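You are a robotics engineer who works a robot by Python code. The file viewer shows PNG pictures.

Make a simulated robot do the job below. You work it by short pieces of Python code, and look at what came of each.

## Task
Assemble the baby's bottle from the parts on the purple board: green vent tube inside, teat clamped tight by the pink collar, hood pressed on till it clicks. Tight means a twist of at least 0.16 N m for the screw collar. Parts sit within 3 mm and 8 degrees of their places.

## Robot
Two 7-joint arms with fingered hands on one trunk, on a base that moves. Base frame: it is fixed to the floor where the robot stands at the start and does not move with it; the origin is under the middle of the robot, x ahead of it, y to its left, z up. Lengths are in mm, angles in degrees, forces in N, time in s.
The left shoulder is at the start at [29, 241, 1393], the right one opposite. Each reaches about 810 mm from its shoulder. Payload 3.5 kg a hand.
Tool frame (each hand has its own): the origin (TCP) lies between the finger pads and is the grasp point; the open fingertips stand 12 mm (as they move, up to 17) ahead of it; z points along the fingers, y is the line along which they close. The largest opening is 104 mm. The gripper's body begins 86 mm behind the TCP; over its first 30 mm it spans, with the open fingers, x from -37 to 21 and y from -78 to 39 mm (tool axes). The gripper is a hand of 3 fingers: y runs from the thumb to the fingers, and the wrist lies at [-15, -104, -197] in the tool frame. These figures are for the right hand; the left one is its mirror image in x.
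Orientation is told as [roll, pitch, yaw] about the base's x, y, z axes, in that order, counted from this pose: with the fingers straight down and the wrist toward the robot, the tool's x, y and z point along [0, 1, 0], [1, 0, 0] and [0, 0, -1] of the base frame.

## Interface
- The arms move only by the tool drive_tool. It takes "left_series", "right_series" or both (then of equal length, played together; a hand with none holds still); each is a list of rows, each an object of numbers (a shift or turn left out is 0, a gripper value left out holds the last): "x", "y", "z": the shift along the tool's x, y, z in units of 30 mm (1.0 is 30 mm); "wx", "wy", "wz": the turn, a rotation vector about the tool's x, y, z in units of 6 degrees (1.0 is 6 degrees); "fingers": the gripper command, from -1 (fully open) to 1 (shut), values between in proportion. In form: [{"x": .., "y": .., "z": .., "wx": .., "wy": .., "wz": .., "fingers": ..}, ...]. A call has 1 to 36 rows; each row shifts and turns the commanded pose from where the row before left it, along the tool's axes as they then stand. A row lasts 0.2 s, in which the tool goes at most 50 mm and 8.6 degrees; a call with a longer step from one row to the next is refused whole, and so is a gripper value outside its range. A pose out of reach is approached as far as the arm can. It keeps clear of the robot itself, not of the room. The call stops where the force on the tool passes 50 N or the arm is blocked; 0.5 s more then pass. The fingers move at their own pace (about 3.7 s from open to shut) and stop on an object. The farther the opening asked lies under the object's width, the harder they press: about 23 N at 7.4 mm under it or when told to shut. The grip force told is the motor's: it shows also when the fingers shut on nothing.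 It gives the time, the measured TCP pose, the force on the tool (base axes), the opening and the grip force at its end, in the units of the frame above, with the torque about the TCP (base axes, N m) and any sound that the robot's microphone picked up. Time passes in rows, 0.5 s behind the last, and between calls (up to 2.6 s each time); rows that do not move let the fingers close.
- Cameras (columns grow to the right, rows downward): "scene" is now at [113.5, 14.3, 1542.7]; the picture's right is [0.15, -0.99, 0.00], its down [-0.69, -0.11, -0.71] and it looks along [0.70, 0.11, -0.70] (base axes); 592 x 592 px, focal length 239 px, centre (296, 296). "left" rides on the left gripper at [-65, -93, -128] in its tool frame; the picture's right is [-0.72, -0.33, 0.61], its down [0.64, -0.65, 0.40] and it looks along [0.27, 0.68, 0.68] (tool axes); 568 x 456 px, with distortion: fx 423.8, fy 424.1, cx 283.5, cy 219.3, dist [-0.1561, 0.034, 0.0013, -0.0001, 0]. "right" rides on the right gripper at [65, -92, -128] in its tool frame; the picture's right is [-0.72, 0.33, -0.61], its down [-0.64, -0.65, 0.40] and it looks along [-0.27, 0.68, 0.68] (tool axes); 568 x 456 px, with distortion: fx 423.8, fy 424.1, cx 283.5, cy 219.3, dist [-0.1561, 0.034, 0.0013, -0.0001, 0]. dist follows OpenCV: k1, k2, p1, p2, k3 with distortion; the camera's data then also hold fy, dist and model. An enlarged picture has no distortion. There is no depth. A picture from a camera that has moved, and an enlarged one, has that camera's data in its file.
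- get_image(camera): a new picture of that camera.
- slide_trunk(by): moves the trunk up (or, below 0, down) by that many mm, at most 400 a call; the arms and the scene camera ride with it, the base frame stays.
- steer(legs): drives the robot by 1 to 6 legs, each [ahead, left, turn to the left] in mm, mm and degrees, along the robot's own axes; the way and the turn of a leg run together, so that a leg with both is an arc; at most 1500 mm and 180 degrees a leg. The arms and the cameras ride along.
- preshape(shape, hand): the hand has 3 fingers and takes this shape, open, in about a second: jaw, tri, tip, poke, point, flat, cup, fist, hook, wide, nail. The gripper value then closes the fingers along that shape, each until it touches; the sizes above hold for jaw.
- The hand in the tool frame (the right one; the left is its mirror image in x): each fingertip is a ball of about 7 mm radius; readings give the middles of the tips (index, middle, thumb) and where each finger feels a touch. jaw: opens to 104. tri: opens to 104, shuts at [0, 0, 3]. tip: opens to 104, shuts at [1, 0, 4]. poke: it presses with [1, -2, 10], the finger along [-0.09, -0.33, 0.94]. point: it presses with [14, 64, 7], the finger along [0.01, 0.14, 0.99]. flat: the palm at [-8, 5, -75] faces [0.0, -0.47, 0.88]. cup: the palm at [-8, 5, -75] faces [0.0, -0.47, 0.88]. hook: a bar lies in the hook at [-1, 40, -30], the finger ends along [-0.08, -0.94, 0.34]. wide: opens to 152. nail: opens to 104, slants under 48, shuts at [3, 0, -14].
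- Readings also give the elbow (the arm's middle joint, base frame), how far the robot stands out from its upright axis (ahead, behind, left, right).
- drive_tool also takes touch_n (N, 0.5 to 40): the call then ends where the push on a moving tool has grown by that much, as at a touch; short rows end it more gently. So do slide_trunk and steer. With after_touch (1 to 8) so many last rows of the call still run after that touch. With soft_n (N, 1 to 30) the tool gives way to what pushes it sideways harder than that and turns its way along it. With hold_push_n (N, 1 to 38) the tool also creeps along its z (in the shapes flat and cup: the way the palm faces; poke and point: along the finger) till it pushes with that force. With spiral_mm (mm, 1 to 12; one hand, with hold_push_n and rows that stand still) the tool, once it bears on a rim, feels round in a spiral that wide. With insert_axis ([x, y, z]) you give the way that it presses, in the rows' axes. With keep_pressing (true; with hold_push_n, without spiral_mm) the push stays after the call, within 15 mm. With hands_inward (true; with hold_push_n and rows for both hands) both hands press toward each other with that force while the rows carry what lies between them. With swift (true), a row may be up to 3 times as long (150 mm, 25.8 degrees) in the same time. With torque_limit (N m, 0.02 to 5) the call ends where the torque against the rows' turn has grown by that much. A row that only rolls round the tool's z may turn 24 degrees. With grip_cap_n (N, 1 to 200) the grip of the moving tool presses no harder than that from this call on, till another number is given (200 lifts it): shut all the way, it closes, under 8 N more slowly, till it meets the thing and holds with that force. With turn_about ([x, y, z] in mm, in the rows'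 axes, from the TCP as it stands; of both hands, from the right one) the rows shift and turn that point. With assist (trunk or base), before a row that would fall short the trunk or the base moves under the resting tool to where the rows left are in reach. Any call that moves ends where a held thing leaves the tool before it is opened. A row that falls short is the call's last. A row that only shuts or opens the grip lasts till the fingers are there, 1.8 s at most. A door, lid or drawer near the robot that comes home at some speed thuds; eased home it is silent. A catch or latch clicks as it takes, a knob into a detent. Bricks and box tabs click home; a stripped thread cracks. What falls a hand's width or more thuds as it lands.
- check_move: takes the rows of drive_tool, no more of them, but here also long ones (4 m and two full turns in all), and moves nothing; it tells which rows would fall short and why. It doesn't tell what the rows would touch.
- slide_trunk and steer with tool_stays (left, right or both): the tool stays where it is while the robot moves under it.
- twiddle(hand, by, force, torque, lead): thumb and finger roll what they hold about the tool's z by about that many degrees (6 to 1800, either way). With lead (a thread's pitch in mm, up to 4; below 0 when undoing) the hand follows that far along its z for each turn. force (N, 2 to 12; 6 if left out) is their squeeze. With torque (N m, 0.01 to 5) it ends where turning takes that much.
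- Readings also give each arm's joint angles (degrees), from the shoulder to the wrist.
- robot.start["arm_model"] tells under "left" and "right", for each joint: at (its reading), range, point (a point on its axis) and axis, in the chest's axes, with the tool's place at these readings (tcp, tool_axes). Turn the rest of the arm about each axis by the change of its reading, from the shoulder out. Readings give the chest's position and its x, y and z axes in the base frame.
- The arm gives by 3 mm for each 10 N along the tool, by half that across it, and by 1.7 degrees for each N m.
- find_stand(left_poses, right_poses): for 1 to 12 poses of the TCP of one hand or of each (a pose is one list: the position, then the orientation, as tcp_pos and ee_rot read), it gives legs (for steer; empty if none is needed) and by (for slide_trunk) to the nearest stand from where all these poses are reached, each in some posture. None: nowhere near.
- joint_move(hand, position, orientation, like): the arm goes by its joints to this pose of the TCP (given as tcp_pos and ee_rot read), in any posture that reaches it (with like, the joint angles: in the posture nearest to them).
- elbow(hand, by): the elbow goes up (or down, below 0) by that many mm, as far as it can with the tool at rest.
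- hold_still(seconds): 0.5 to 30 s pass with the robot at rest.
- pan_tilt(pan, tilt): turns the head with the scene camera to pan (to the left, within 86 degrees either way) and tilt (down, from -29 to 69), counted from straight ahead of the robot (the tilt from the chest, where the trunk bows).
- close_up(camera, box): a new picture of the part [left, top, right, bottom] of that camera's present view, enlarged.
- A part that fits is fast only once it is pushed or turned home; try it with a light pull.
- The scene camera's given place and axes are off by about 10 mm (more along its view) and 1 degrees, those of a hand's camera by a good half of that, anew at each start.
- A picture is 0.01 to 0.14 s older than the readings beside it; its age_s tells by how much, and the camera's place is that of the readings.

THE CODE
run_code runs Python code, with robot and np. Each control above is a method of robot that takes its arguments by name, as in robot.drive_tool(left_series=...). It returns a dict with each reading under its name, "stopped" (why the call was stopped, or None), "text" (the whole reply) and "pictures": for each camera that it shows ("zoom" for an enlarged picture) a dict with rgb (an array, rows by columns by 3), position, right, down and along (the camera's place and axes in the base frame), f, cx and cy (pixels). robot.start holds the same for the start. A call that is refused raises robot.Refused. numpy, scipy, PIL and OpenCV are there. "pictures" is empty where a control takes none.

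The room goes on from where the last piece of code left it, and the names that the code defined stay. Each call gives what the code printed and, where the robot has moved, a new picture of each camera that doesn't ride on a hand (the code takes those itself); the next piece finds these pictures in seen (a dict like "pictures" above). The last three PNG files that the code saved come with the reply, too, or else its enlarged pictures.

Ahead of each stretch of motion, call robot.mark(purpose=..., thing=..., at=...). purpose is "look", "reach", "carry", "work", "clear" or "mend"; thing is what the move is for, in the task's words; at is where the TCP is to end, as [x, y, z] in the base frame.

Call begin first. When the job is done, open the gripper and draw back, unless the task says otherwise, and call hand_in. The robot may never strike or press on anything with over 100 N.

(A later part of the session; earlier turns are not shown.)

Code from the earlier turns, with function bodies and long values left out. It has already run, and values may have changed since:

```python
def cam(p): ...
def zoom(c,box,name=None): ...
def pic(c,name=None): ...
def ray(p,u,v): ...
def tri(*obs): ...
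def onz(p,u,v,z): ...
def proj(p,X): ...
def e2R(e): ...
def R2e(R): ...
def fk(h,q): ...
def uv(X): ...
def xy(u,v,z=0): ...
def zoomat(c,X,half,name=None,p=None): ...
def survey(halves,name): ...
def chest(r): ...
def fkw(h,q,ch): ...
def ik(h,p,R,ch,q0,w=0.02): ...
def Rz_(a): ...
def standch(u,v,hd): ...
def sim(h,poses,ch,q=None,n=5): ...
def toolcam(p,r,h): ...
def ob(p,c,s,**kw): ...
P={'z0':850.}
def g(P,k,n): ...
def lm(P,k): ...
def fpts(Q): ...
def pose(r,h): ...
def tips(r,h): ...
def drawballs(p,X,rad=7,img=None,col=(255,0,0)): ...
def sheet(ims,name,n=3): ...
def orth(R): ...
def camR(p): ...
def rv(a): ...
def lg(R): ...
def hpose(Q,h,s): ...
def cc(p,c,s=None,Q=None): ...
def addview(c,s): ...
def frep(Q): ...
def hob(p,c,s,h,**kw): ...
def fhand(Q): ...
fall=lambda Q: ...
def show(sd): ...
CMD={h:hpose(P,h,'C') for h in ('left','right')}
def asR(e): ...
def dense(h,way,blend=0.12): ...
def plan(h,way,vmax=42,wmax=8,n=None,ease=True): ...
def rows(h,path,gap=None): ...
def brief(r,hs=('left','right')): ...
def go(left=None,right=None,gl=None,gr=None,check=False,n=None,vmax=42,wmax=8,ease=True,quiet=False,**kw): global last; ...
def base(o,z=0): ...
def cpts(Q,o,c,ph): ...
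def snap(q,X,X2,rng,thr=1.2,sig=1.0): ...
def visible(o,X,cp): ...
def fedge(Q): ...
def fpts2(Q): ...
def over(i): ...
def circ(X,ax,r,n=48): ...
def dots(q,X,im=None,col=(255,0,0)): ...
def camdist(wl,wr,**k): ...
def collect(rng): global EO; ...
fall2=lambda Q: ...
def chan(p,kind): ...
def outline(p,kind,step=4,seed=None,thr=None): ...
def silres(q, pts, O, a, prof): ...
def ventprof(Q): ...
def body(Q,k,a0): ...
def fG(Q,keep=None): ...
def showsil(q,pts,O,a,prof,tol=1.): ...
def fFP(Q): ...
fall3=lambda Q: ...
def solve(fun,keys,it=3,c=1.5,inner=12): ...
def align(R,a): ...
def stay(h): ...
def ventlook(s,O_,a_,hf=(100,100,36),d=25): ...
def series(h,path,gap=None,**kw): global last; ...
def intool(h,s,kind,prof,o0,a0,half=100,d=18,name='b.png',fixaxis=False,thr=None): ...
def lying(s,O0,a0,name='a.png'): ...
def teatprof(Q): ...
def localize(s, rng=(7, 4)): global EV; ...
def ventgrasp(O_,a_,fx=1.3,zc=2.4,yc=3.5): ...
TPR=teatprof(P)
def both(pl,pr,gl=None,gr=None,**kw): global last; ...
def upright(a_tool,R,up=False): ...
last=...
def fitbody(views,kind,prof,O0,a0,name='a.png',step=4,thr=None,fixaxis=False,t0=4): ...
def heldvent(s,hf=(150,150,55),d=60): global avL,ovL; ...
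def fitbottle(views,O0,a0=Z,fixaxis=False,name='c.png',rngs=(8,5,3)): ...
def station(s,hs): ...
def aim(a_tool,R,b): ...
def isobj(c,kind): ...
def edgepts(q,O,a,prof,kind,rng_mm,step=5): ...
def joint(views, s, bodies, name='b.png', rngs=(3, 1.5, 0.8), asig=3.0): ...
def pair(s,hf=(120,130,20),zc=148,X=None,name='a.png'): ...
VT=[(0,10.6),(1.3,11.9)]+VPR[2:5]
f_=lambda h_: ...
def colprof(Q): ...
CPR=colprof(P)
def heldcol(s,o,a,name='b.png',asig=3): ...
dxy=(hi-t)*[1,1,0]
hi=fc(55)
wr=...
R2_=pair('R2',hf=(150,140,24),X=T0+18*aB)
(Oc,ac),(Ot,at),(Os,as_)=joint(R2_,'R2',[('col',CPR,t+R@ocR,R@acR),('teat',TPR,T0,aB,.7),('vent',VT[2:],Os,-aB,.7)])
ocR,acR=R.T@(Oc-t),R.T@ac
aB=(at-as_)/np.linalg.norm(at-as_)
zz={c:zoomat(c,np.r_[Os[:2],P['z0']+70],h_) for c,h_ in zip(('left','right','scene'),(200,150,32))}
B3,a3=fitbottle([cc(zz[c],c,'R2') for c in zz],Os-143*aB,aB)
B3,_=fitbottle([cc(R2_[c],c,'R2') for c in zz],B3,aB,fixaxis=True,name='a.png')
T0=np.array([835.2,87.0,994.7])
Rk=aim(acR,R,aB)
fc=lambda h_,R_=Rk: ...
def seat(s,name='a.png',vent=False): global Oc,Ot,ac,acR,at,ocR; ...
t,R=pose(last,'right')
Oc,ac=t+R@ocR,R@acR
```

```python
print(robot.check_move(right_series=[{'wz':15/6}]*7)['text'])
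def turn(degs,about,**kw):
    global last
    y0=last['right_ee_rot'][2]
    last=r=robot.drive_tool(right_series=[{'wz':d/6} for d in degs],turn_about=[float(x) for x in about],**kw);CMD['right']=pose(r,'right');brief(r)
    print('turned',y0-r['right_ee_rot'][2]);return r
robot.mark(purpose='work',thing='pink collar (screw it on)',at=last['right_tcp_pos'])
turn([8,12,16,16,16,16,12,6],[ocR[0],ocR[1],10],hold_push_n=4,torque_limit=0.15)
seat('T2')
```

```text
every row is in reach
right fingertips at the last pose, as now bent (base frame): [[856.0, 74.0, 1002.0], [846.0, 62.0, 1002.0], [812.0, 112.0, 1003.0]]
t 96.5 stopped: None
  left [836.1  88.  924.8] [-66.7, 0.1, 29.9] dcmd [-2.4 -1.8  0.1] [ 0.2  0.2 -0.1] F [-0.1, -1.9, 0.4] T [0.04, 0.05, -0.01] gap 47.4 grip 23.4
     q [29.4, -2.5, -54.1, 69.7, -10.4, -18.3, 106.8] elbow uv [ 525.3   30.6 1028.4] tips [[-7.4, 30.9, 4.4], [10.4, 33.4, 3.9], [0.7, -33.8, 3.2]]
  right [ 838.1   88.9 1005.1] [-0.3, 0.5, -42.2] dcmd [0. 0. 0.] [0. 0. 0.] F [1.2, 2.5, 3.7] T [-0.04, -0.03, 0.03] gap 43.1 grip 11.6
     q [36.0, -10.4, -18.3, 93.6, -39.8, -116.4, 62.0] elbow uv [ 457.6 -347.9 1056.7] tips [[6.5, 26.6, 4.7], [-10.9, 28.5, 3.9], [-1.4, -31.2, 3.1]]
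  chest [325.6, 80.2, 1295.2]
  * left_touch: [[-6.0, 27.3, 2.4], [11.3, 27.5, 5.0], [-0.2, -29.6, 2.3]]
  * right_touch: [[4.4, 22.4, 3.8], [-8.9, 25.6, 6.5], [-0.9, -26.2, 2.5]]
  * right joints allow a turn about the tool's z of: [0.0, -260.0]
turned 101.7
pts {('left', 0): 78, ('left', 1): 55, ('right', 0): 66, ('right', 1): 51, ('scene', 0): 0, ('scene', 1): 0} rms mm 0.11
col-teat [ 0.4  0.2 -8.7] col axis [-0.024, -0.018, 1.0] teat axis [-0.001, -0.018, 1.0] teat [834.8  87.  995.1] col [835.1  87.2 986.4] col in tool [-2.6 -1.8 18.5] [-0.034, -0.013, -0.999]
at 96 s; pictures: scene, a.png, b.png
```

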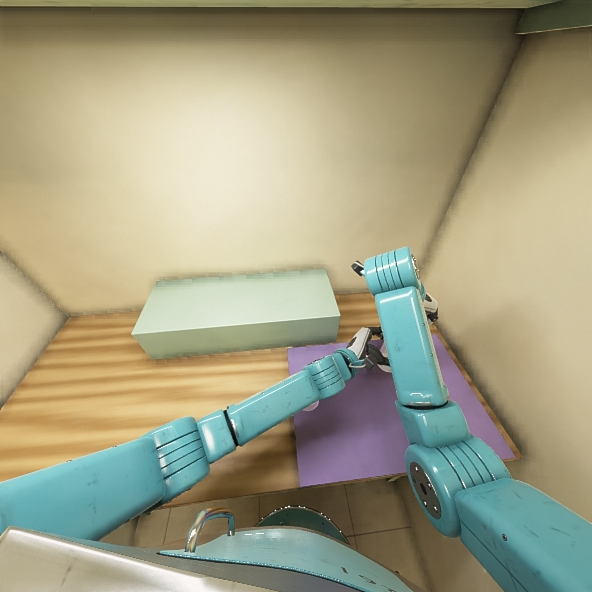

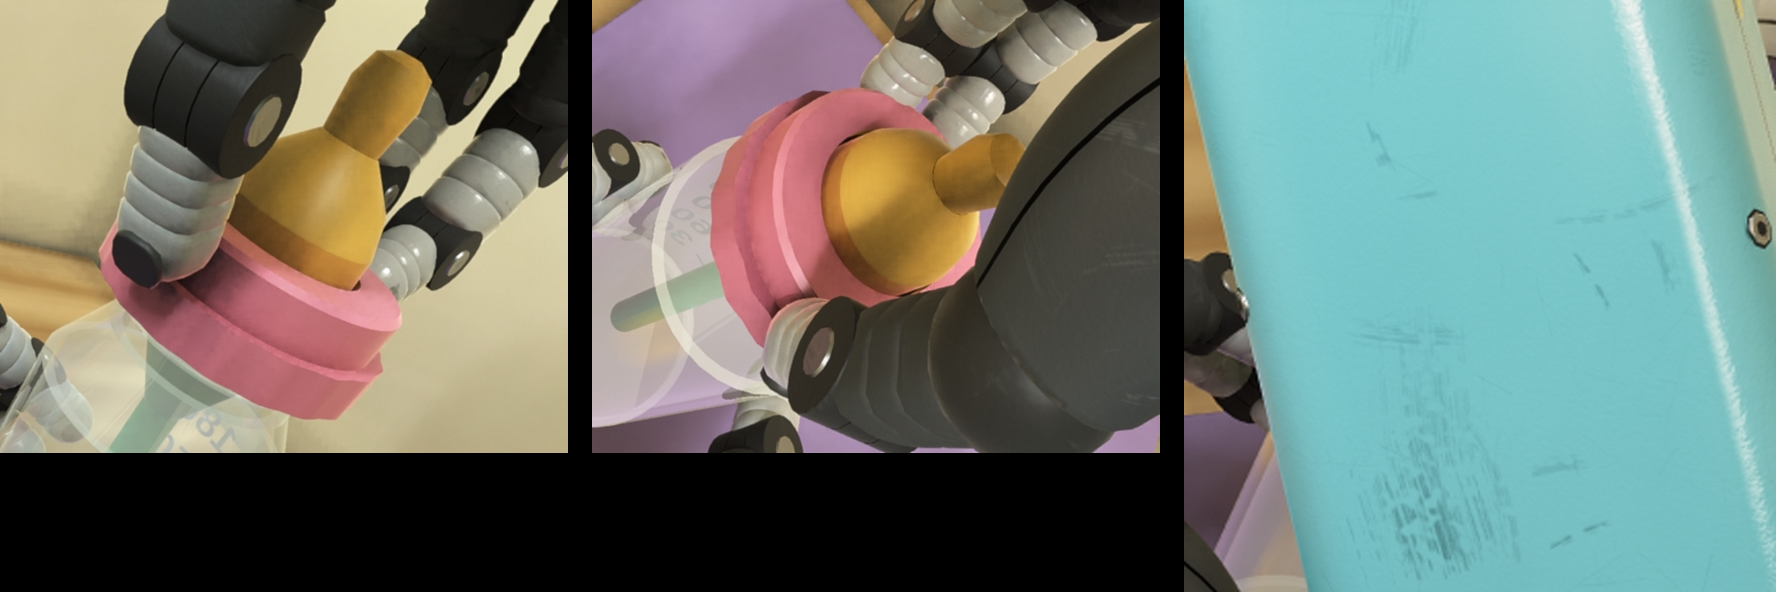

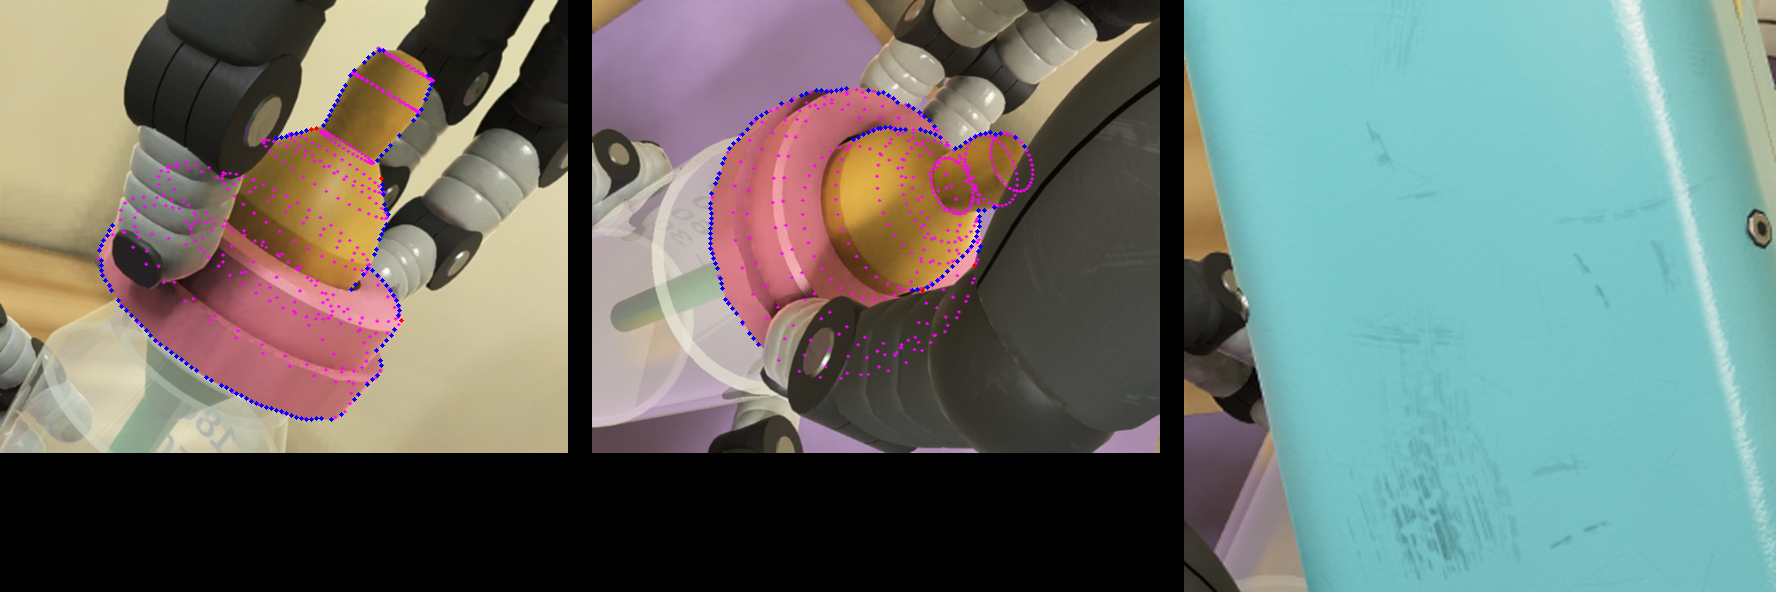

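```python
sim('right',[('turn%d'%a,Oc+[0,0,8],[0,0,a]) for a in (0,40,80,100,120,135,150,100,40,0,-42)],chest(last))
print(robot.check_move(right_series=[{'wz':-20/6}]*9)['text'])
```

```text
right turn0 err 0.0 [  28.    1.  -18.  110.  -14. -102.   33.] elb [ 410. -398. 1029.] wr [ 635. -368. 1192.]
right turn40 err 0.0 [ 28.  12. -13. 110.  20. -93.   1.] elb [ 395. -454. 1035.] wr [ 626. -439. 1192.]
right turn80 err 0.0 [ 36.  18. -12.  96.  50. -94. -35.] elb [ 416. -492. 1063.] wr [ 665. -500. 1192.]
right turn100 err 0.0 [ 42.  18. -15.  85.  60. -99. -55.] elb [ 439. -499. 1085.] wr [ 697. -517. 1192.]
right turn120 err 0.0 [  50.   17.  -19.   72.   66. -105.  -74.] elb [ 467. -499. 1111.] wr [ 734. -522. 1192.]
right turn135 err 0.0 [  56.   16.  -24.   62.   68. -111.  -88.] elb [ 488. -494. 1132.] wr [ 761. -517. 1192.]
right turn150 err 0.0 [  62.   13.  -29.   52.   69. -115. -103.] elb [ 509. -484. 1156.] wr [ 786. -506. 1192.]
right turn100 err 0.0 [ 42.  18. -15.  85.  60. -99. -55.] elb [ 439. -499. 1085.] wr [ 697. -517. 1192.]
right turn40 err 0.0 [ 27.  10. -11. 110.  18. -93.  -1.] elb [ 396. -445. 1032.] wr [ 626. -439. 1192.]
right turn0 err 0.0 [  27.   -1.  -17.  110.  -16. -101.   30.] elb [ 410. -388. 1027.] wr [ 635. -368. 1192.]
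right turn-42 err 0.0 [  34.  -12.  -17.   94.  -42. -114.   62.] elb [ 450. -339. 1053.] wr [ 692. -318. 1192.]
every row is in reach
right fingertips at the last pose, as now bent (base frame): [[814.0, 101.0, 1000.0], [824.0, 115.0, 999.0], [862.0, 67.0, 1000.0]]
at 96 s; pictures: scene
```

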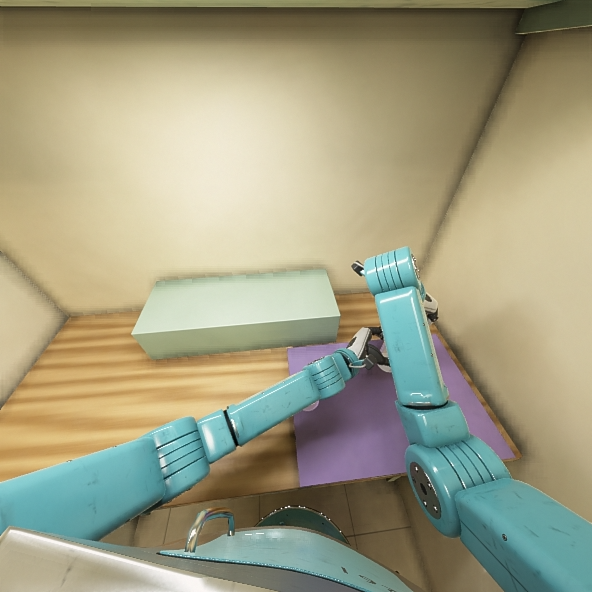

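```python
def windback(total,shift=(0,0,0),gap=70,about=(-1.5,-1.5,0)):
    global last
    w=np.array([.5,.85,1,1,1,1,1,1,.85,.5]);w=w/w.sum()
    rw=[{'fingers':1-gap/52}]+[{'wz':-total*k/6,'x':shift[0]*k/30,'y':shift[1]*k/30,'z':shift[2]*k/30} for k in w]
    last=r=robot.drive_tool(right_series=[{k:float(v) for k,v in x.items()} for x in rw],turn_about=[float(x) for x in about]);CMD['right']=pose(r,'right');brief(r,['right'])
robot.mark(purpose='work',thing='pink collar (new grip for the next half turn)',at=(Oc+[0,0,8]).tolist())
windback(178,(0,0,8),gap=72,about=(-2.6,-1.9,0))
seat('U2')
```

```text
t 100.5 stopped: None
  right [832.   87.  996.4] [0.1, -0.7, 136.0] dcmd [0. 0. 0.] [0. 0. 0.] F [-0.7, 0.6, -0.3] T [0.01, 0.0, -0.02] gap 72.5 grip 0.0
     q [58.4, 20.6, -34.4, 62.5, 79.4, -105.2, -86.7] elbow uv [ 485.5 -515.9 1147.5] tips [[5.9, 43.1, 4.3], [-11.2, 43.4, 3.4], [-1.5, -44.1, 3.2]]
  chest [325.8, 80.5, 1295.5]
  * left_touch: [[-6.4, 26.7, 3.0], [11.4, 27.6, 5.2], [-0.2, -30.2, 1.2]]
  * right joints allow a turn about the tool's z of: [180.0, -90.0]
pts {('left', 0): 55, ('left', 1): 44, ('right', 0): 70, ('right', 1): 43, ('scene', 0): 75, ('scene', 1): 21} rms mm 0.12
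col-teat [ 0.3 -0.2 -8.5] col axis [-0.017, -0.011, 1.0] teat axis [-0.013, -0.004, 1.0] teat [833.7  87.9 995.5] col [834.   87.8 987.1] col in tool [-2.2 -3.8  8. ] [0.019, 0.017, -1.0]
at 101 s; pictures: scene, a.png, b.png
```

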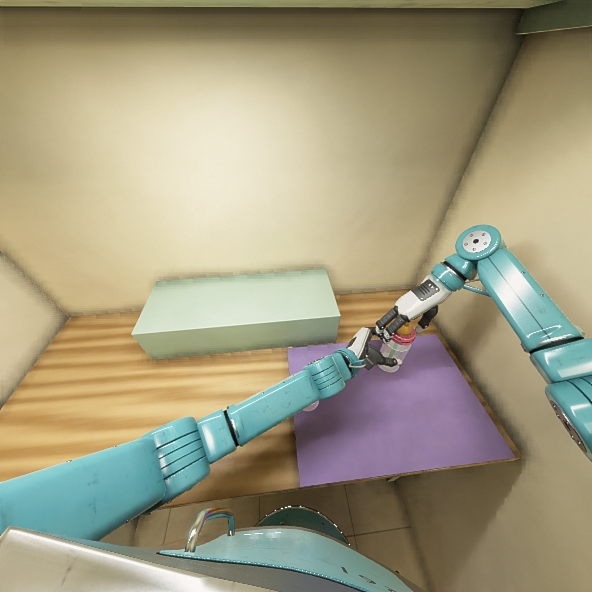

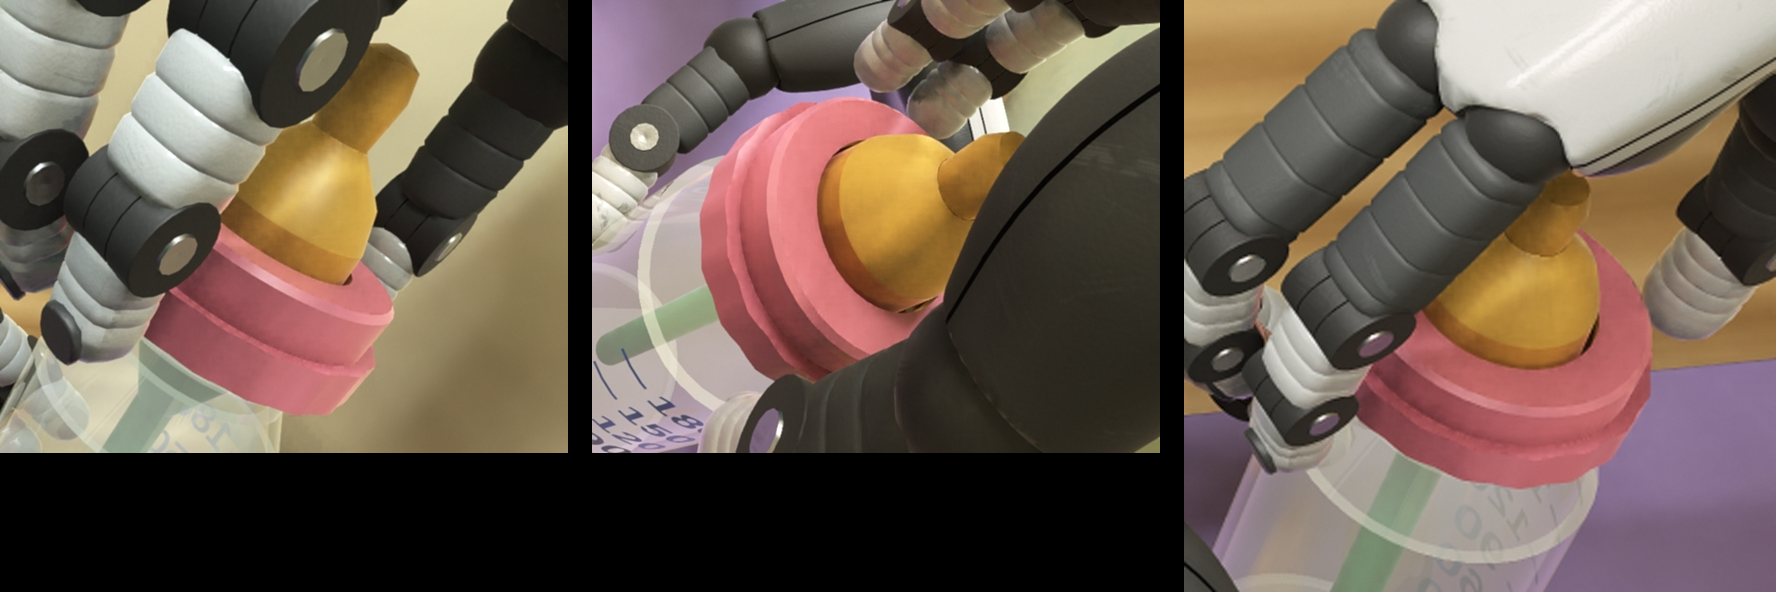

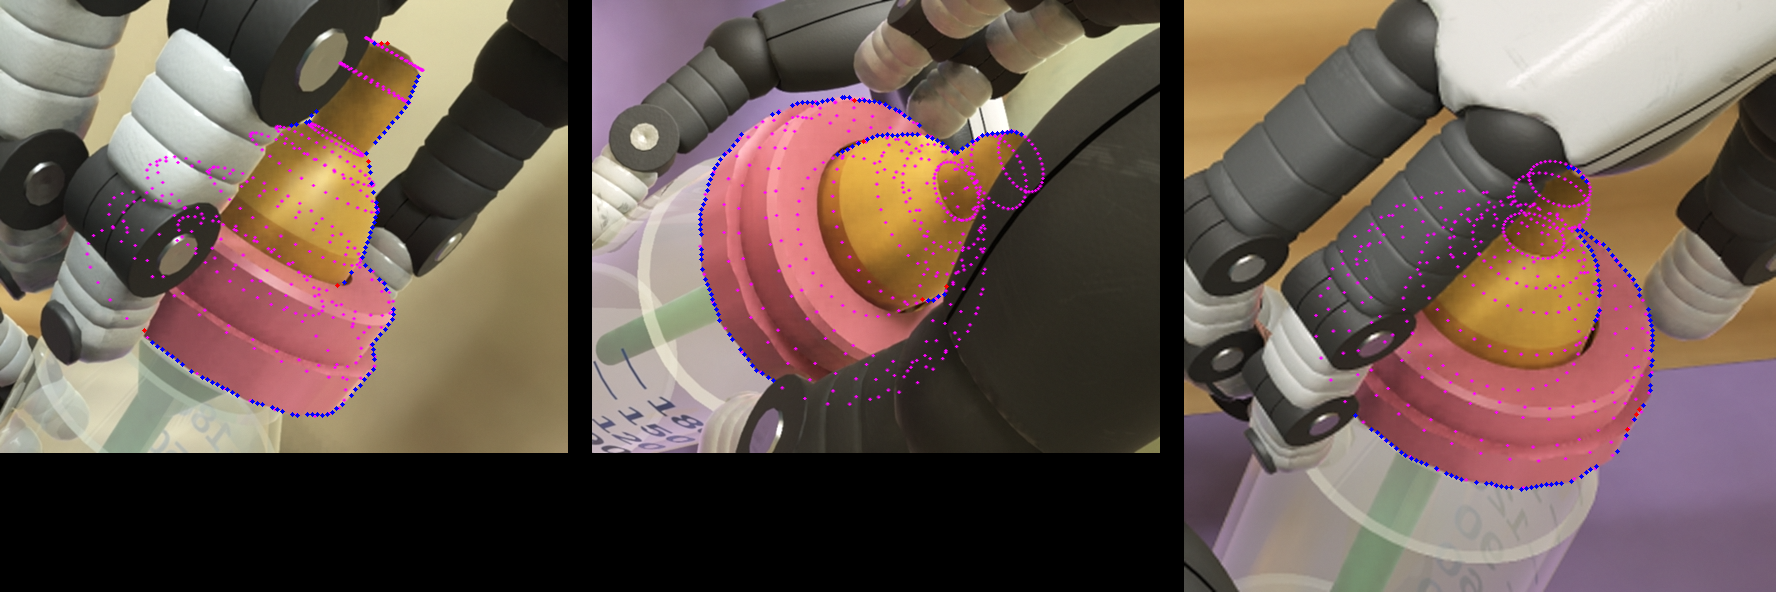

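```python
def regrip(s,cap=200,want=(-1.4,-1.5,8.8),n=5):
    t,R=CMD['right']=hpose(P,'right',s);ab=(ac+at+aB)/np.linalg.norm(ac+at+aB);R2=aim(np.array([0,0,-1.]),R,ab)
    tg=Oc-R2@np.array(want);print('trim',R.T@(tg-t),lg(R.T@R2))
    series('right',[(tg,R2)]*n,gap=0,grip_cap_n=cap)
robot.mark(purpose='work',thing='pink collar (screw it on)',at=(Oc+[0,0,7]).tolist())
regrip('U2')
STROKE=[10,16,20,21,21,21,21,20,16,10]
if not last['stopped']:
    turn(STROKE,[-1.4,-1.5,4],hold_push_n=3,torque_limit=0.15);seat('V2')
```

```text
trim [-0.8 -2.1 -0.8] [ 1.1 -0.5  0. ]
t 102.0 stopped: None
  right [835.   84.2 995.7] [-0.2, 0.4, 135.9] dcmd [ 3.1 -3.6 -0.2] [-0.3  0.3 -0.1] F [-0.5, 0.4, -0.1] T [0.01, 0.02, 0.0] gap 48.9 grip 23.0
     q [58.3, 21.0, -34.6, 63.5, 78.8, -105.2, -86.3] elbow uv [ 483.8 -517.7 1146.5] tips [[6.4, 30.9, 4.1], [-11.3, 31.7, 4.3], [-0.1, -32.8, 3.0]]
  chest [325.9, 80.3, 1295.5]
  * left_mean force: [0.39, -0.37, 0.14]
  * left_touch: [[-5.6, 26.7, 2.9], [10.4, 28.3, 4.0], [0.1, -30.1, 2.1]]
  * right_mean force: [-0.51, 0.49, 0.19]
  * right_touch: [[4.9, 26.7, 4.8], [-10.8, 28.8, 3.1], [0.3, -28.2, 2.7]]
  * right joints allow a turn about the tool's z of: [180.0, -90.0]
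t 104.5 stopped: None
  left [836.   87.1 924.9] [-66.7, 0.0, 29.7] dcmd [-2.5 -2.7  0.2] [ 0.3  0.1 -0.3] F [-0.4, -2.1, 0.9] T [0.04, -0.03, -0.08] gap 47.4 grip 22.5
     q [29.4, -2.6, -54.1, 69.4, -10.5, -18.1, 106.8] elbow uv [ 523.7   31.  1028.3] tips [[-6.8, 31.2, 3.7], [9.2, 32.5, 4.2], [0.7, -33.8, 3.2]]
  right [839.6  86.4 993.2] [0.5, -0.4, -40.4] dcmd [0. 0. 0.] [0. 0. 0.] F [-0.9, 3.7, 3.4] T [0.19, 0.19, 0.02] gap 45.0 grip 22.6
     q [35.1, -5.9, -22.5, 94.9, -34.3, -116.3, 65.6] elbow uv [ 448.3 -366.3 1050.5] tips [[6.0, 29.4, 4.4], [-11.0, 30.3, 3.8], [0.1, -34.7, 3.2]]
  chest [325.7, 80.2, 1295.5]
  * left_touch: [[-6.0, 26.5, 2.8], [9.9, 27.8, 5.8], [-0.3, -30.4, 2.5]]
  * right_touch: [[5.0, 25.5, 3.5], [-8.5, 26.0, 3.2], [-0.3, -28.8, 3.8]]
  * right joints allow a turn about the tool's z of: [10.0, -260.0]
turned 176.3
pts {('left', 0): 59, ('left', 1): 60, ('right', 0): 69, ('right', 1): 32, ('scene', 0): 0, ('scene', 1): 0} rms mm 0.12
col-teat [  0.6   0.5 -10. ] col axis [-0.028, -0.024, 0.999] teat axis [-0.011, -0.024, 1.0] teat [834.1  85.  995.2] col [834.7  85.5 985.2] col in tool [-2.5 -2.8  9.1] [-0.027, 0.002, -1.0]
at 104 s; pictures: scene, a.png, b.png
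```

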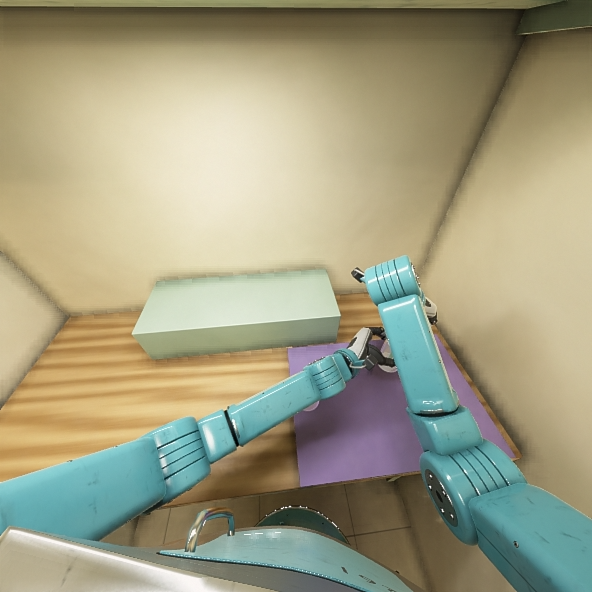

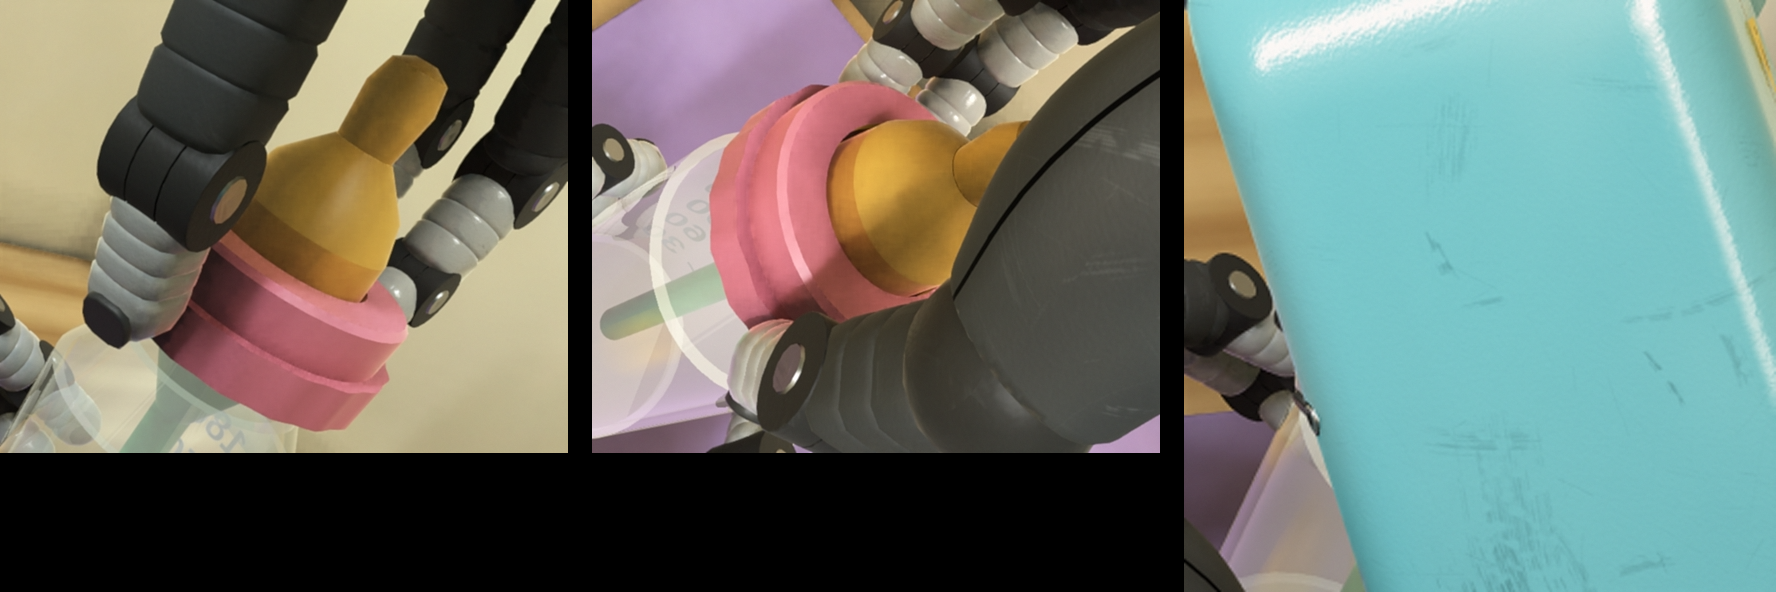

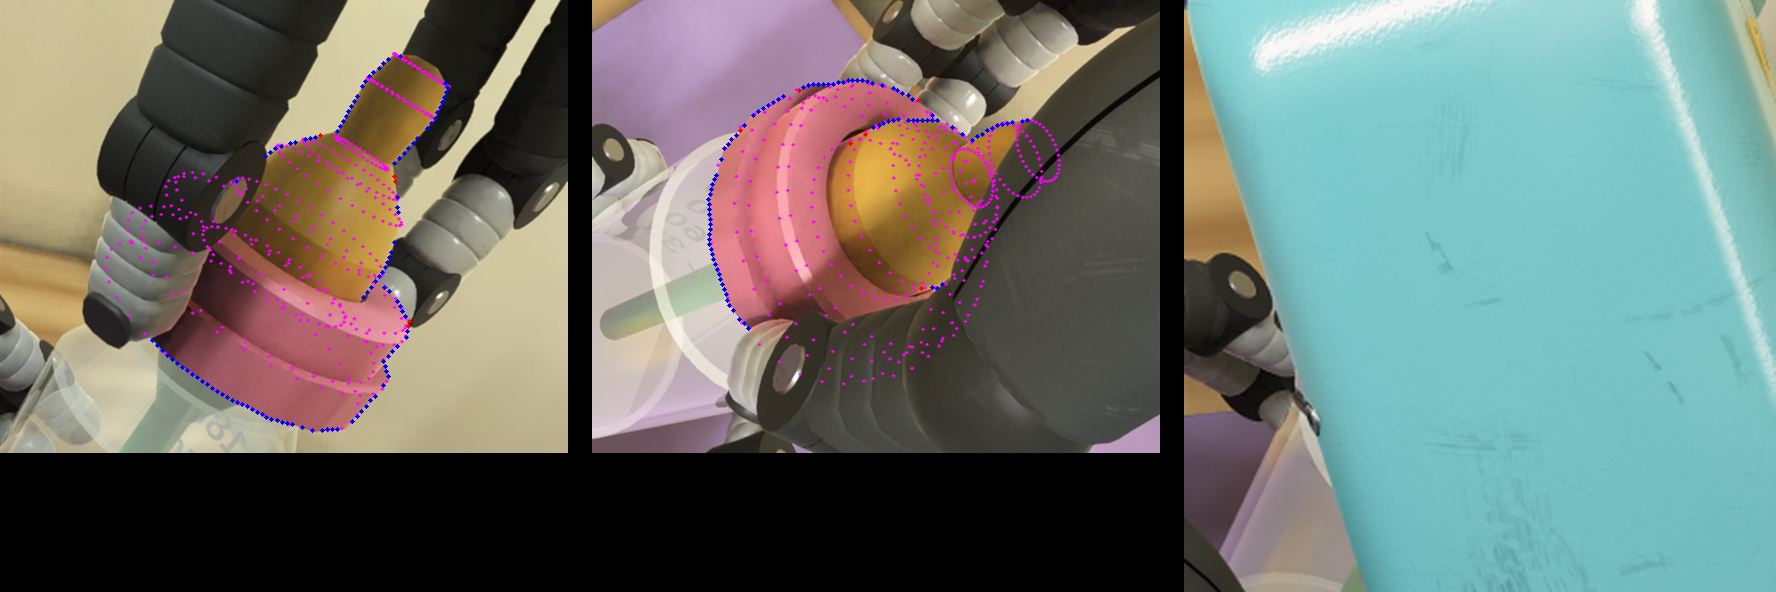

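```python
robot.mark(purpose='work',thing='pink collar (new grip for the next half turn)',at=(Oc+[0,0,8]).tolist())
windback(178,(0,0,-1),gap=70,about=(-1.4,-1.5,0))
seat('W2')
zz={c:zoomat(c,np.r_[Oc[:2],P['z0']+60],h_) for c,h_ in zip(('left','right','scene'),(200,150,32))}
B3,a3=fitbottle([cc(zz[c],c,'W2') for c in zz],Ot-132*at,at)
```

```text
t 108.8 stopped: None
  right [834.   85.3 994.4] [-0.4, 0.6, 138.0] dcmd [0. 0. 0.] [0. 0. 0.] F [0.5, -0.4, 0.1] T [0.03, 0.0, -0.01] gap 70.8 grip 0.1
     q [59.2, 20.7, -36.0, 62.2, 79.1, -105.4, -88.3] elbow uv [ 485.5 -517.7 1146.9] tips [[5.6, 42.2, 4.6], [-12.5, 43.0, 3.8], [-0.6, -42.1, 3.1]]
  chest [326.7, 80.9, 1295.7]
  * left_touch: [[-5.8, 27.2, 3.0], [10.8, 28.0, 5.4], [-0.5, -29.5, 2.5]]
  * right joints allow a turn about the tool's z of: [180.0, -90.0]
pts {('left', 0): 59, ('left', 1): 9, ('right', 0): 66, ('right', 1): 20, ('scene', 0): 87, ('scene', 1): 13} rms mm 0.12
col-teat [ 0.5  4.7 -9.6] col axis [-0.023, 0.015, 1.0] teat axis [-0.031, -0.071, 0.997] teat [835.2  83.6 995.5] col [835.7  88.4 985.9] col in tool [-3.1 -0.2  7.9] [-0.004, 0.016, -1.0]
bottle [839.   90.6 864.1] [-0.032, -0.045, 0.998] rms px 1.00
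at 109 s; pictures: scene, a.png, b.png, c.png
```

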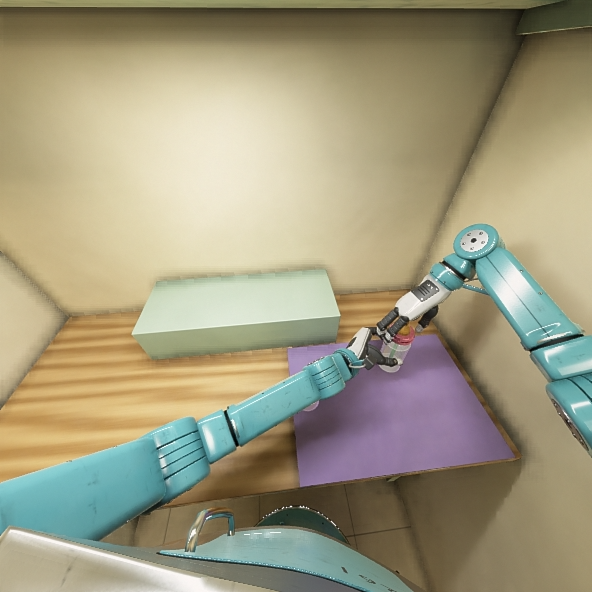

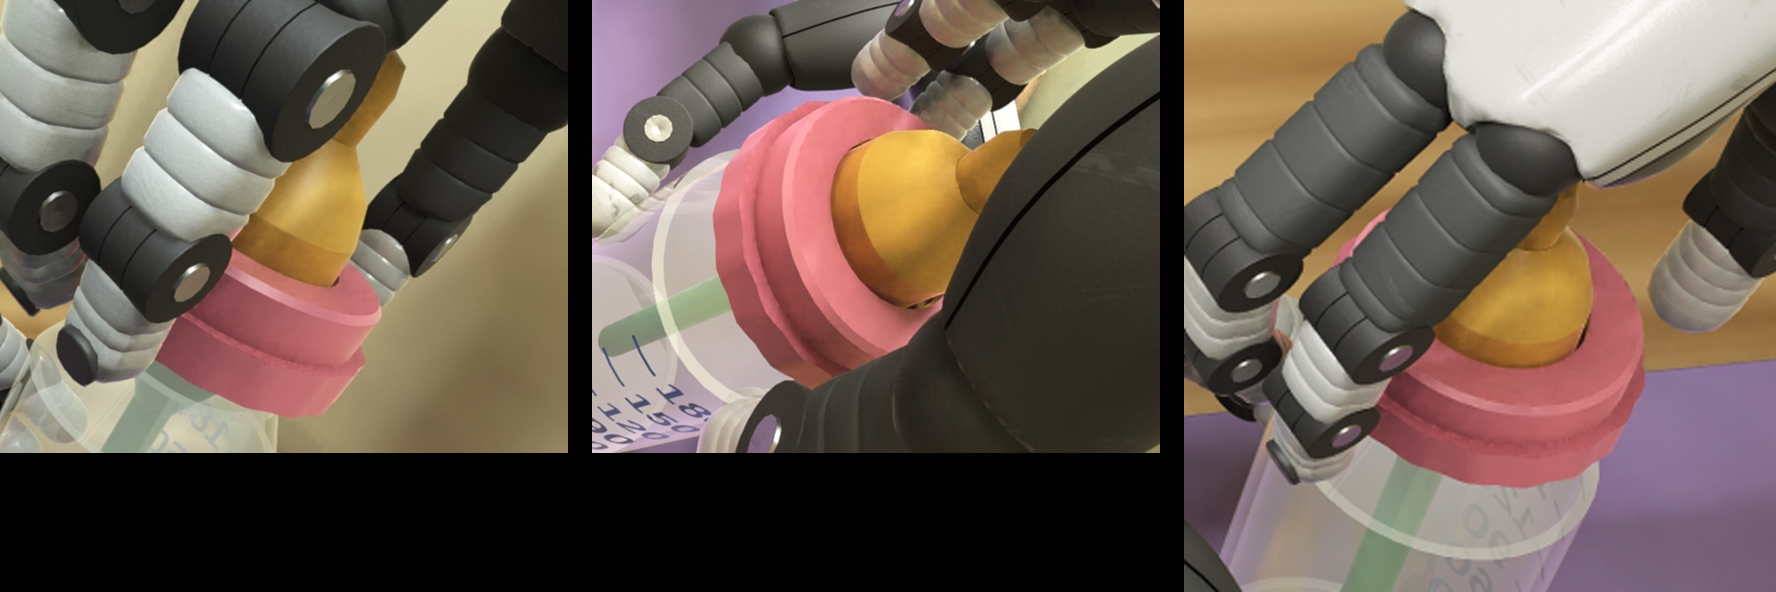

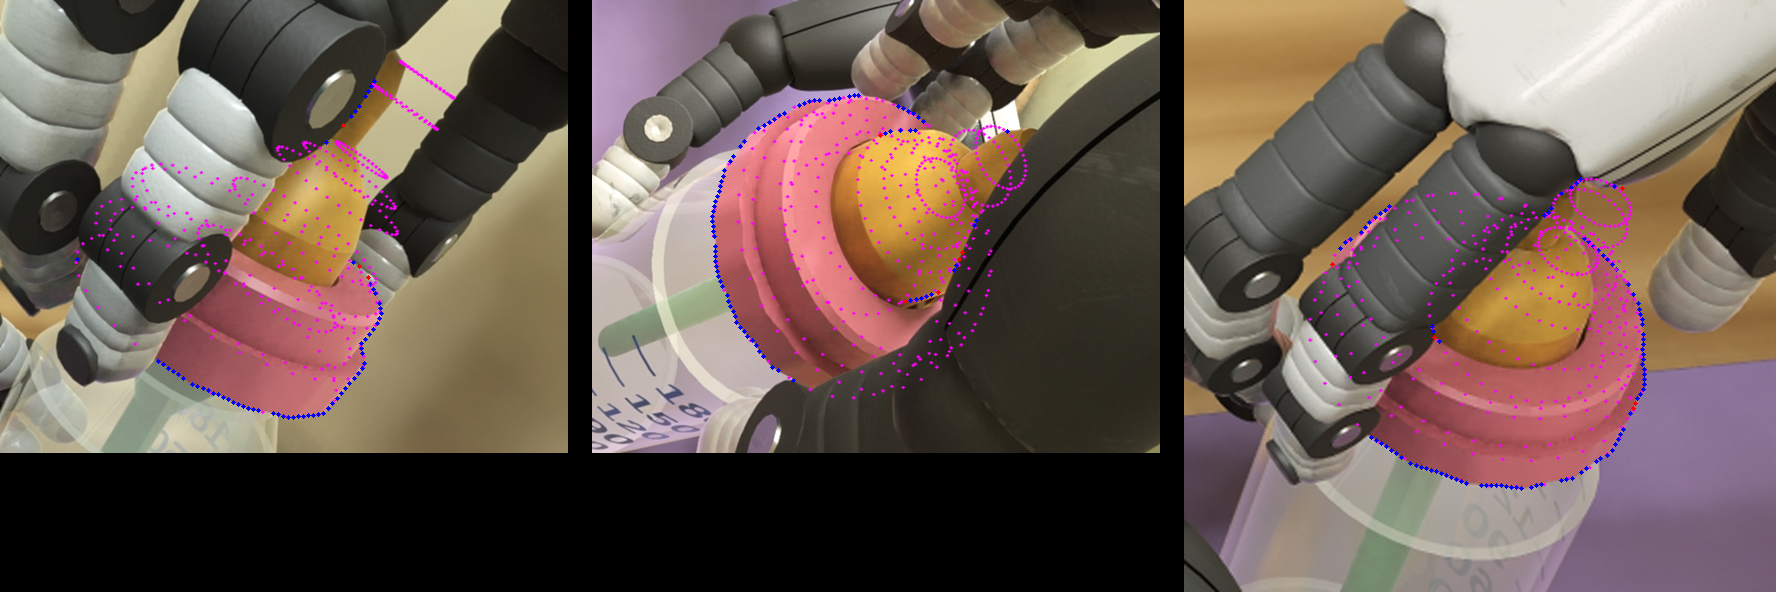

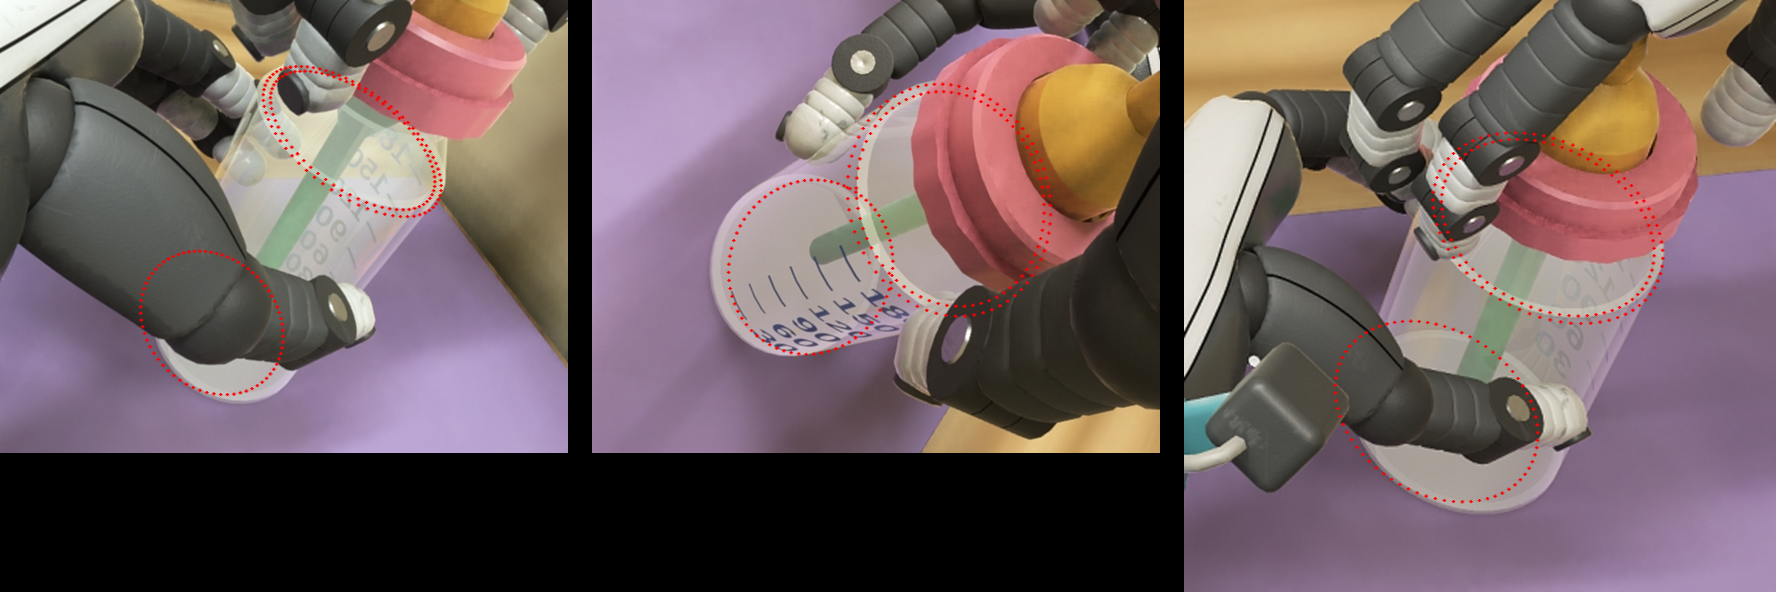

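```python
HC=-10.
def seat(s,name='a.png',dh=0):
    global ocR,acR,Oc,ac,Ot,at,HC
    v=pair(s,hf=(150,140,24),X=T0+6*aB,name=name)
    keep={k:P[k] for k in P if k.startswith('v.') and k.split('.')[2]==s}
    ((Oc,ac),)=joint(v,s,[('col',CPR,Oc,ac)],rngs=(5,3,1.5),name=None)
    (Oc,ac),(Ot,at)=joint(v,s,[('col',CPR,Oc,ac),('teat',TPR[2:],Oc-(HC+dh)*ac,ac,1.5)],rngs=(2,1,.8),name=None)
    t,R=hpose(P,'right',s);ocR,acR=R.T@(Oc-t),R.T@ac;HC=(Oc-Ot)@ac
    print('col-teat',Oc-Ot,'col axis',ac.round(3).tolist(),'teat axis',at.round(3).tolist(),'col',Oc,'col in tool',ocR,acR.round(3).tolist())
seat('W2')
robot.mark(purpose='work',thing='pink collar (screw it on)',at=(Oc+[0,0,7]).tolist())
regrip('W2',want=(-2.0,-1.8,8.8))
STROKE=[10,16,20,20,20,20,20,18,14,10]
if not last['stopped']:
    turn(STROKE,[-2.0,-1.8,4],hold_push_n=3,torque_limit=0.15);seat('X2',dh=-1.4)
```

```text
pts {('left', 0): 63, ('right', 0): 75, ('scene', 0): 92} rms mm 0.11
pts {('left', 0): 64, ('left', 1): 37, ('right', 0): 67, ('right', 1): 39, ('scene', 0): 83, ('scene', 1): 20} rms mm 0.10
col-teat [  0.5  -0.3 -10.2] col axis [-0.027, 0.017, 1.0] teat axis [-0.015, 0.024, 1.0] col [835.9  88.6 985.8] col in tool [-3.1 -0.1  8.1] [-0.002, 0.019, -1.0]
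trim [-1.2  1.8 -0.7] [0.6 0.5 0. ]
t 110.3 stopped: None
  right [834.6  86.7 995.2] [0.5, 1.1, 137.9] dcmd [ 1.5 -1.7  0.7] [-0.2  0.4 -0.1] F [-0.6, -0.7, 0.8] T [0.0, 0.0, 0.04] gap 48.3 grip 22.9
     q [59.7, 20.2, -36.4, 61.4, 78.7, -105.6, -88.0] elbow uv [ 488.9 -514.8 1150. ] tips [[6.4, 31.0, 3.9], [-11.0, 32.0, 4.1], [0.2, -33.0, 3.3]]
  chest [326.8, 81.0, 1295.7]
  * left_mean force: [0.42, -0.3, -0.15]
  * left_touch: [[-5.9, 27.0, 3.5], [10.4, 28.9, 4.8], [-0.4, -30.6, 1.9]]
  * right_mean force: [-0.24, 0.26, -0.25]
  * right_touch: [[5.3, 28.0, 4.4], [-9.7, 26.9, 4.0], [-0.1, -27.8, 3.2]]
  * right joints allow a turn about the tool's z of: [180.0, -90.0]
t 112.8 stopped: None
  left [836.9  89.1 925.2] [-66.7, 0.3, 29.9] dcmd [-1.6 -0.7  0.5] [ 0.1  0.4 -0.1] F [4.4, -1.5, -0.3] T [0.02, 0.06, -0.06] gap 47.0 grip 23.9
     q [29.5, -2.6, -54.1, 69.2, -10.3, -18.1, 106.9] elbow uv [ 523.6   25.6 1033.2] tips [[-6.4, 31.7, 4.7], [10.2, 33.8, 3.6], [0.2, -33.7, 3.0]]
  right [838.4  89.4 992.9] [-0.6, -0.9, -30.3] dcmd [0. 0. 0.] [0. 0. 0.] F [-4.3, 1.5, 1.9] T [0.11, 0.17, 0.11] gap 45.5 grip 22.8
     q [37.2, 3.2, -31.1, 98.2, -20.3, -116.4, 66.8] elbow uv [ 446.1 -413.8 1053.9] tips [[6.1, 29.8, 3.7], [-12.8, 30.1, 3.6], [0.0, -33.7, 3.1]]
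  chest [326.6, 81.0, 1295.7]
  * left_touch: [[-6.0, 27.5, 2.4], [10.6, 29.0, 3.9], [-0.1, -29.1, 2.2]]
  * right_touch: [[4.9, 26.4, 4.3], [-10.6, 26.0, 3.6], [-0.2, -29.5, 3.2]]
  * right joints allow a turn about the tool's z of: [20.0, -250.0]
turned 168.20000000000002
pts {('left', 0): 71, ('right', 0): 75, ('scene', 0): 22} rms mm 0.11
pts {('left', 0): 67, ('left', 1): 55, ('right', 0): 64, ('right', 1): 36, ('scene', 0): 18, ('scene', 1): 0} rms mm 0.11
col-teat [  1.1  -0.3 -11.8] col axis [-0.019, -0.003, 1.0] teat axis [-0.005, -0.005, 1.0] col [835.9  87.9 983.6] col in tool [-2.1 -2.2  9.4] [-0.023, 0.001, -1.0]
at 113 s; pictures: scene, a.png
```

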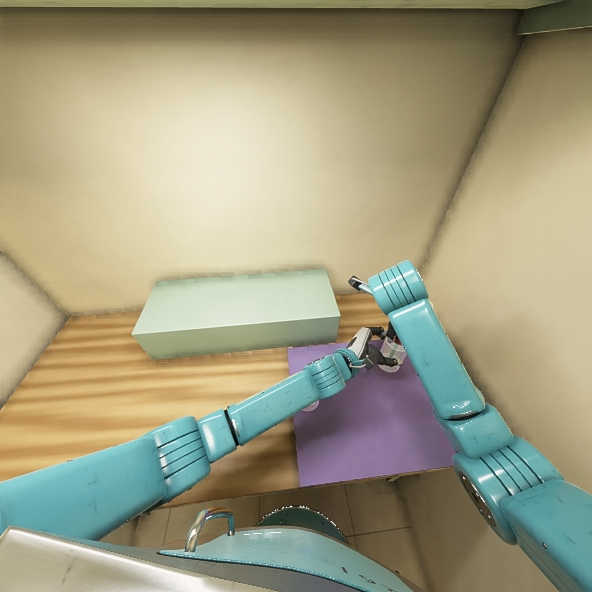

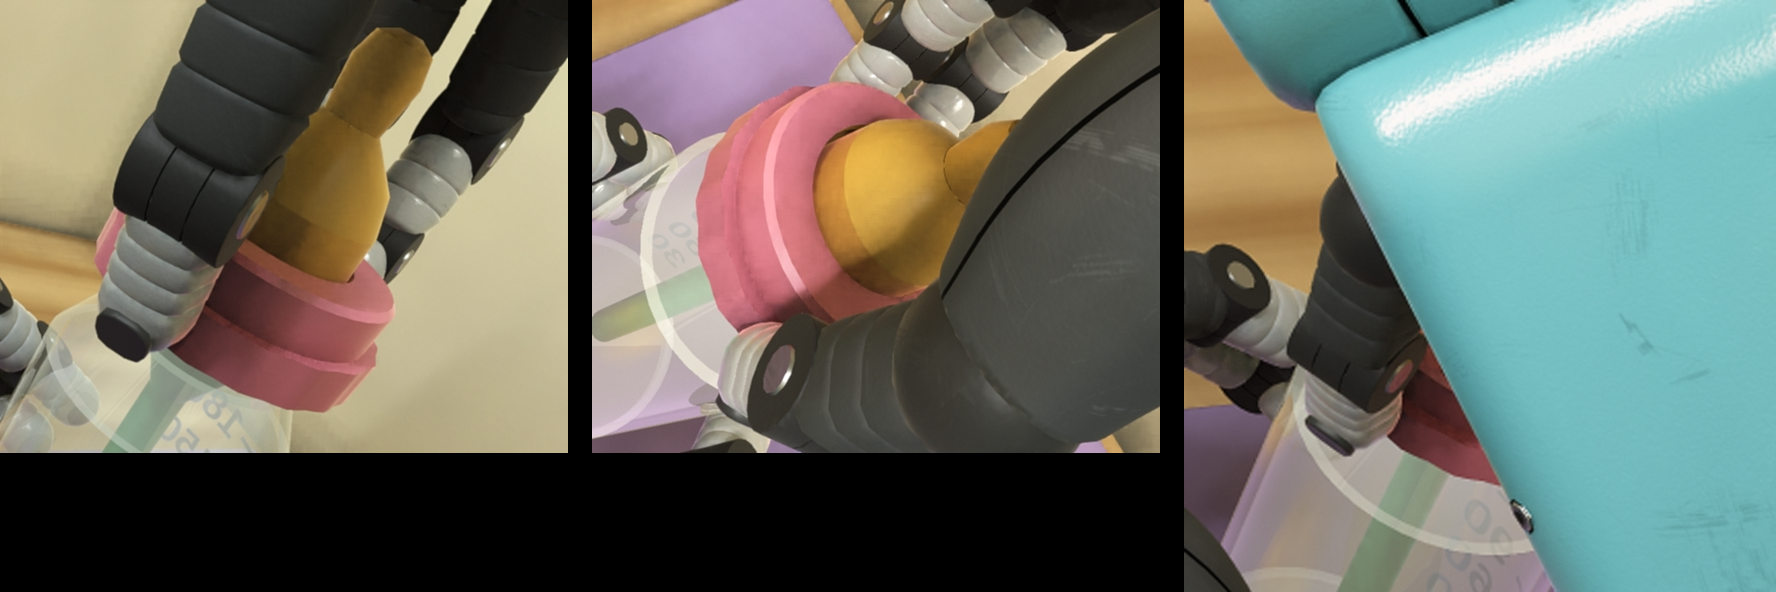

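```python
import inspect
v=pair('X3',hf=(150,140,24),X=T0+6*aB,name='a.png')
```

```text
at 113 s; pictures: a.png
```

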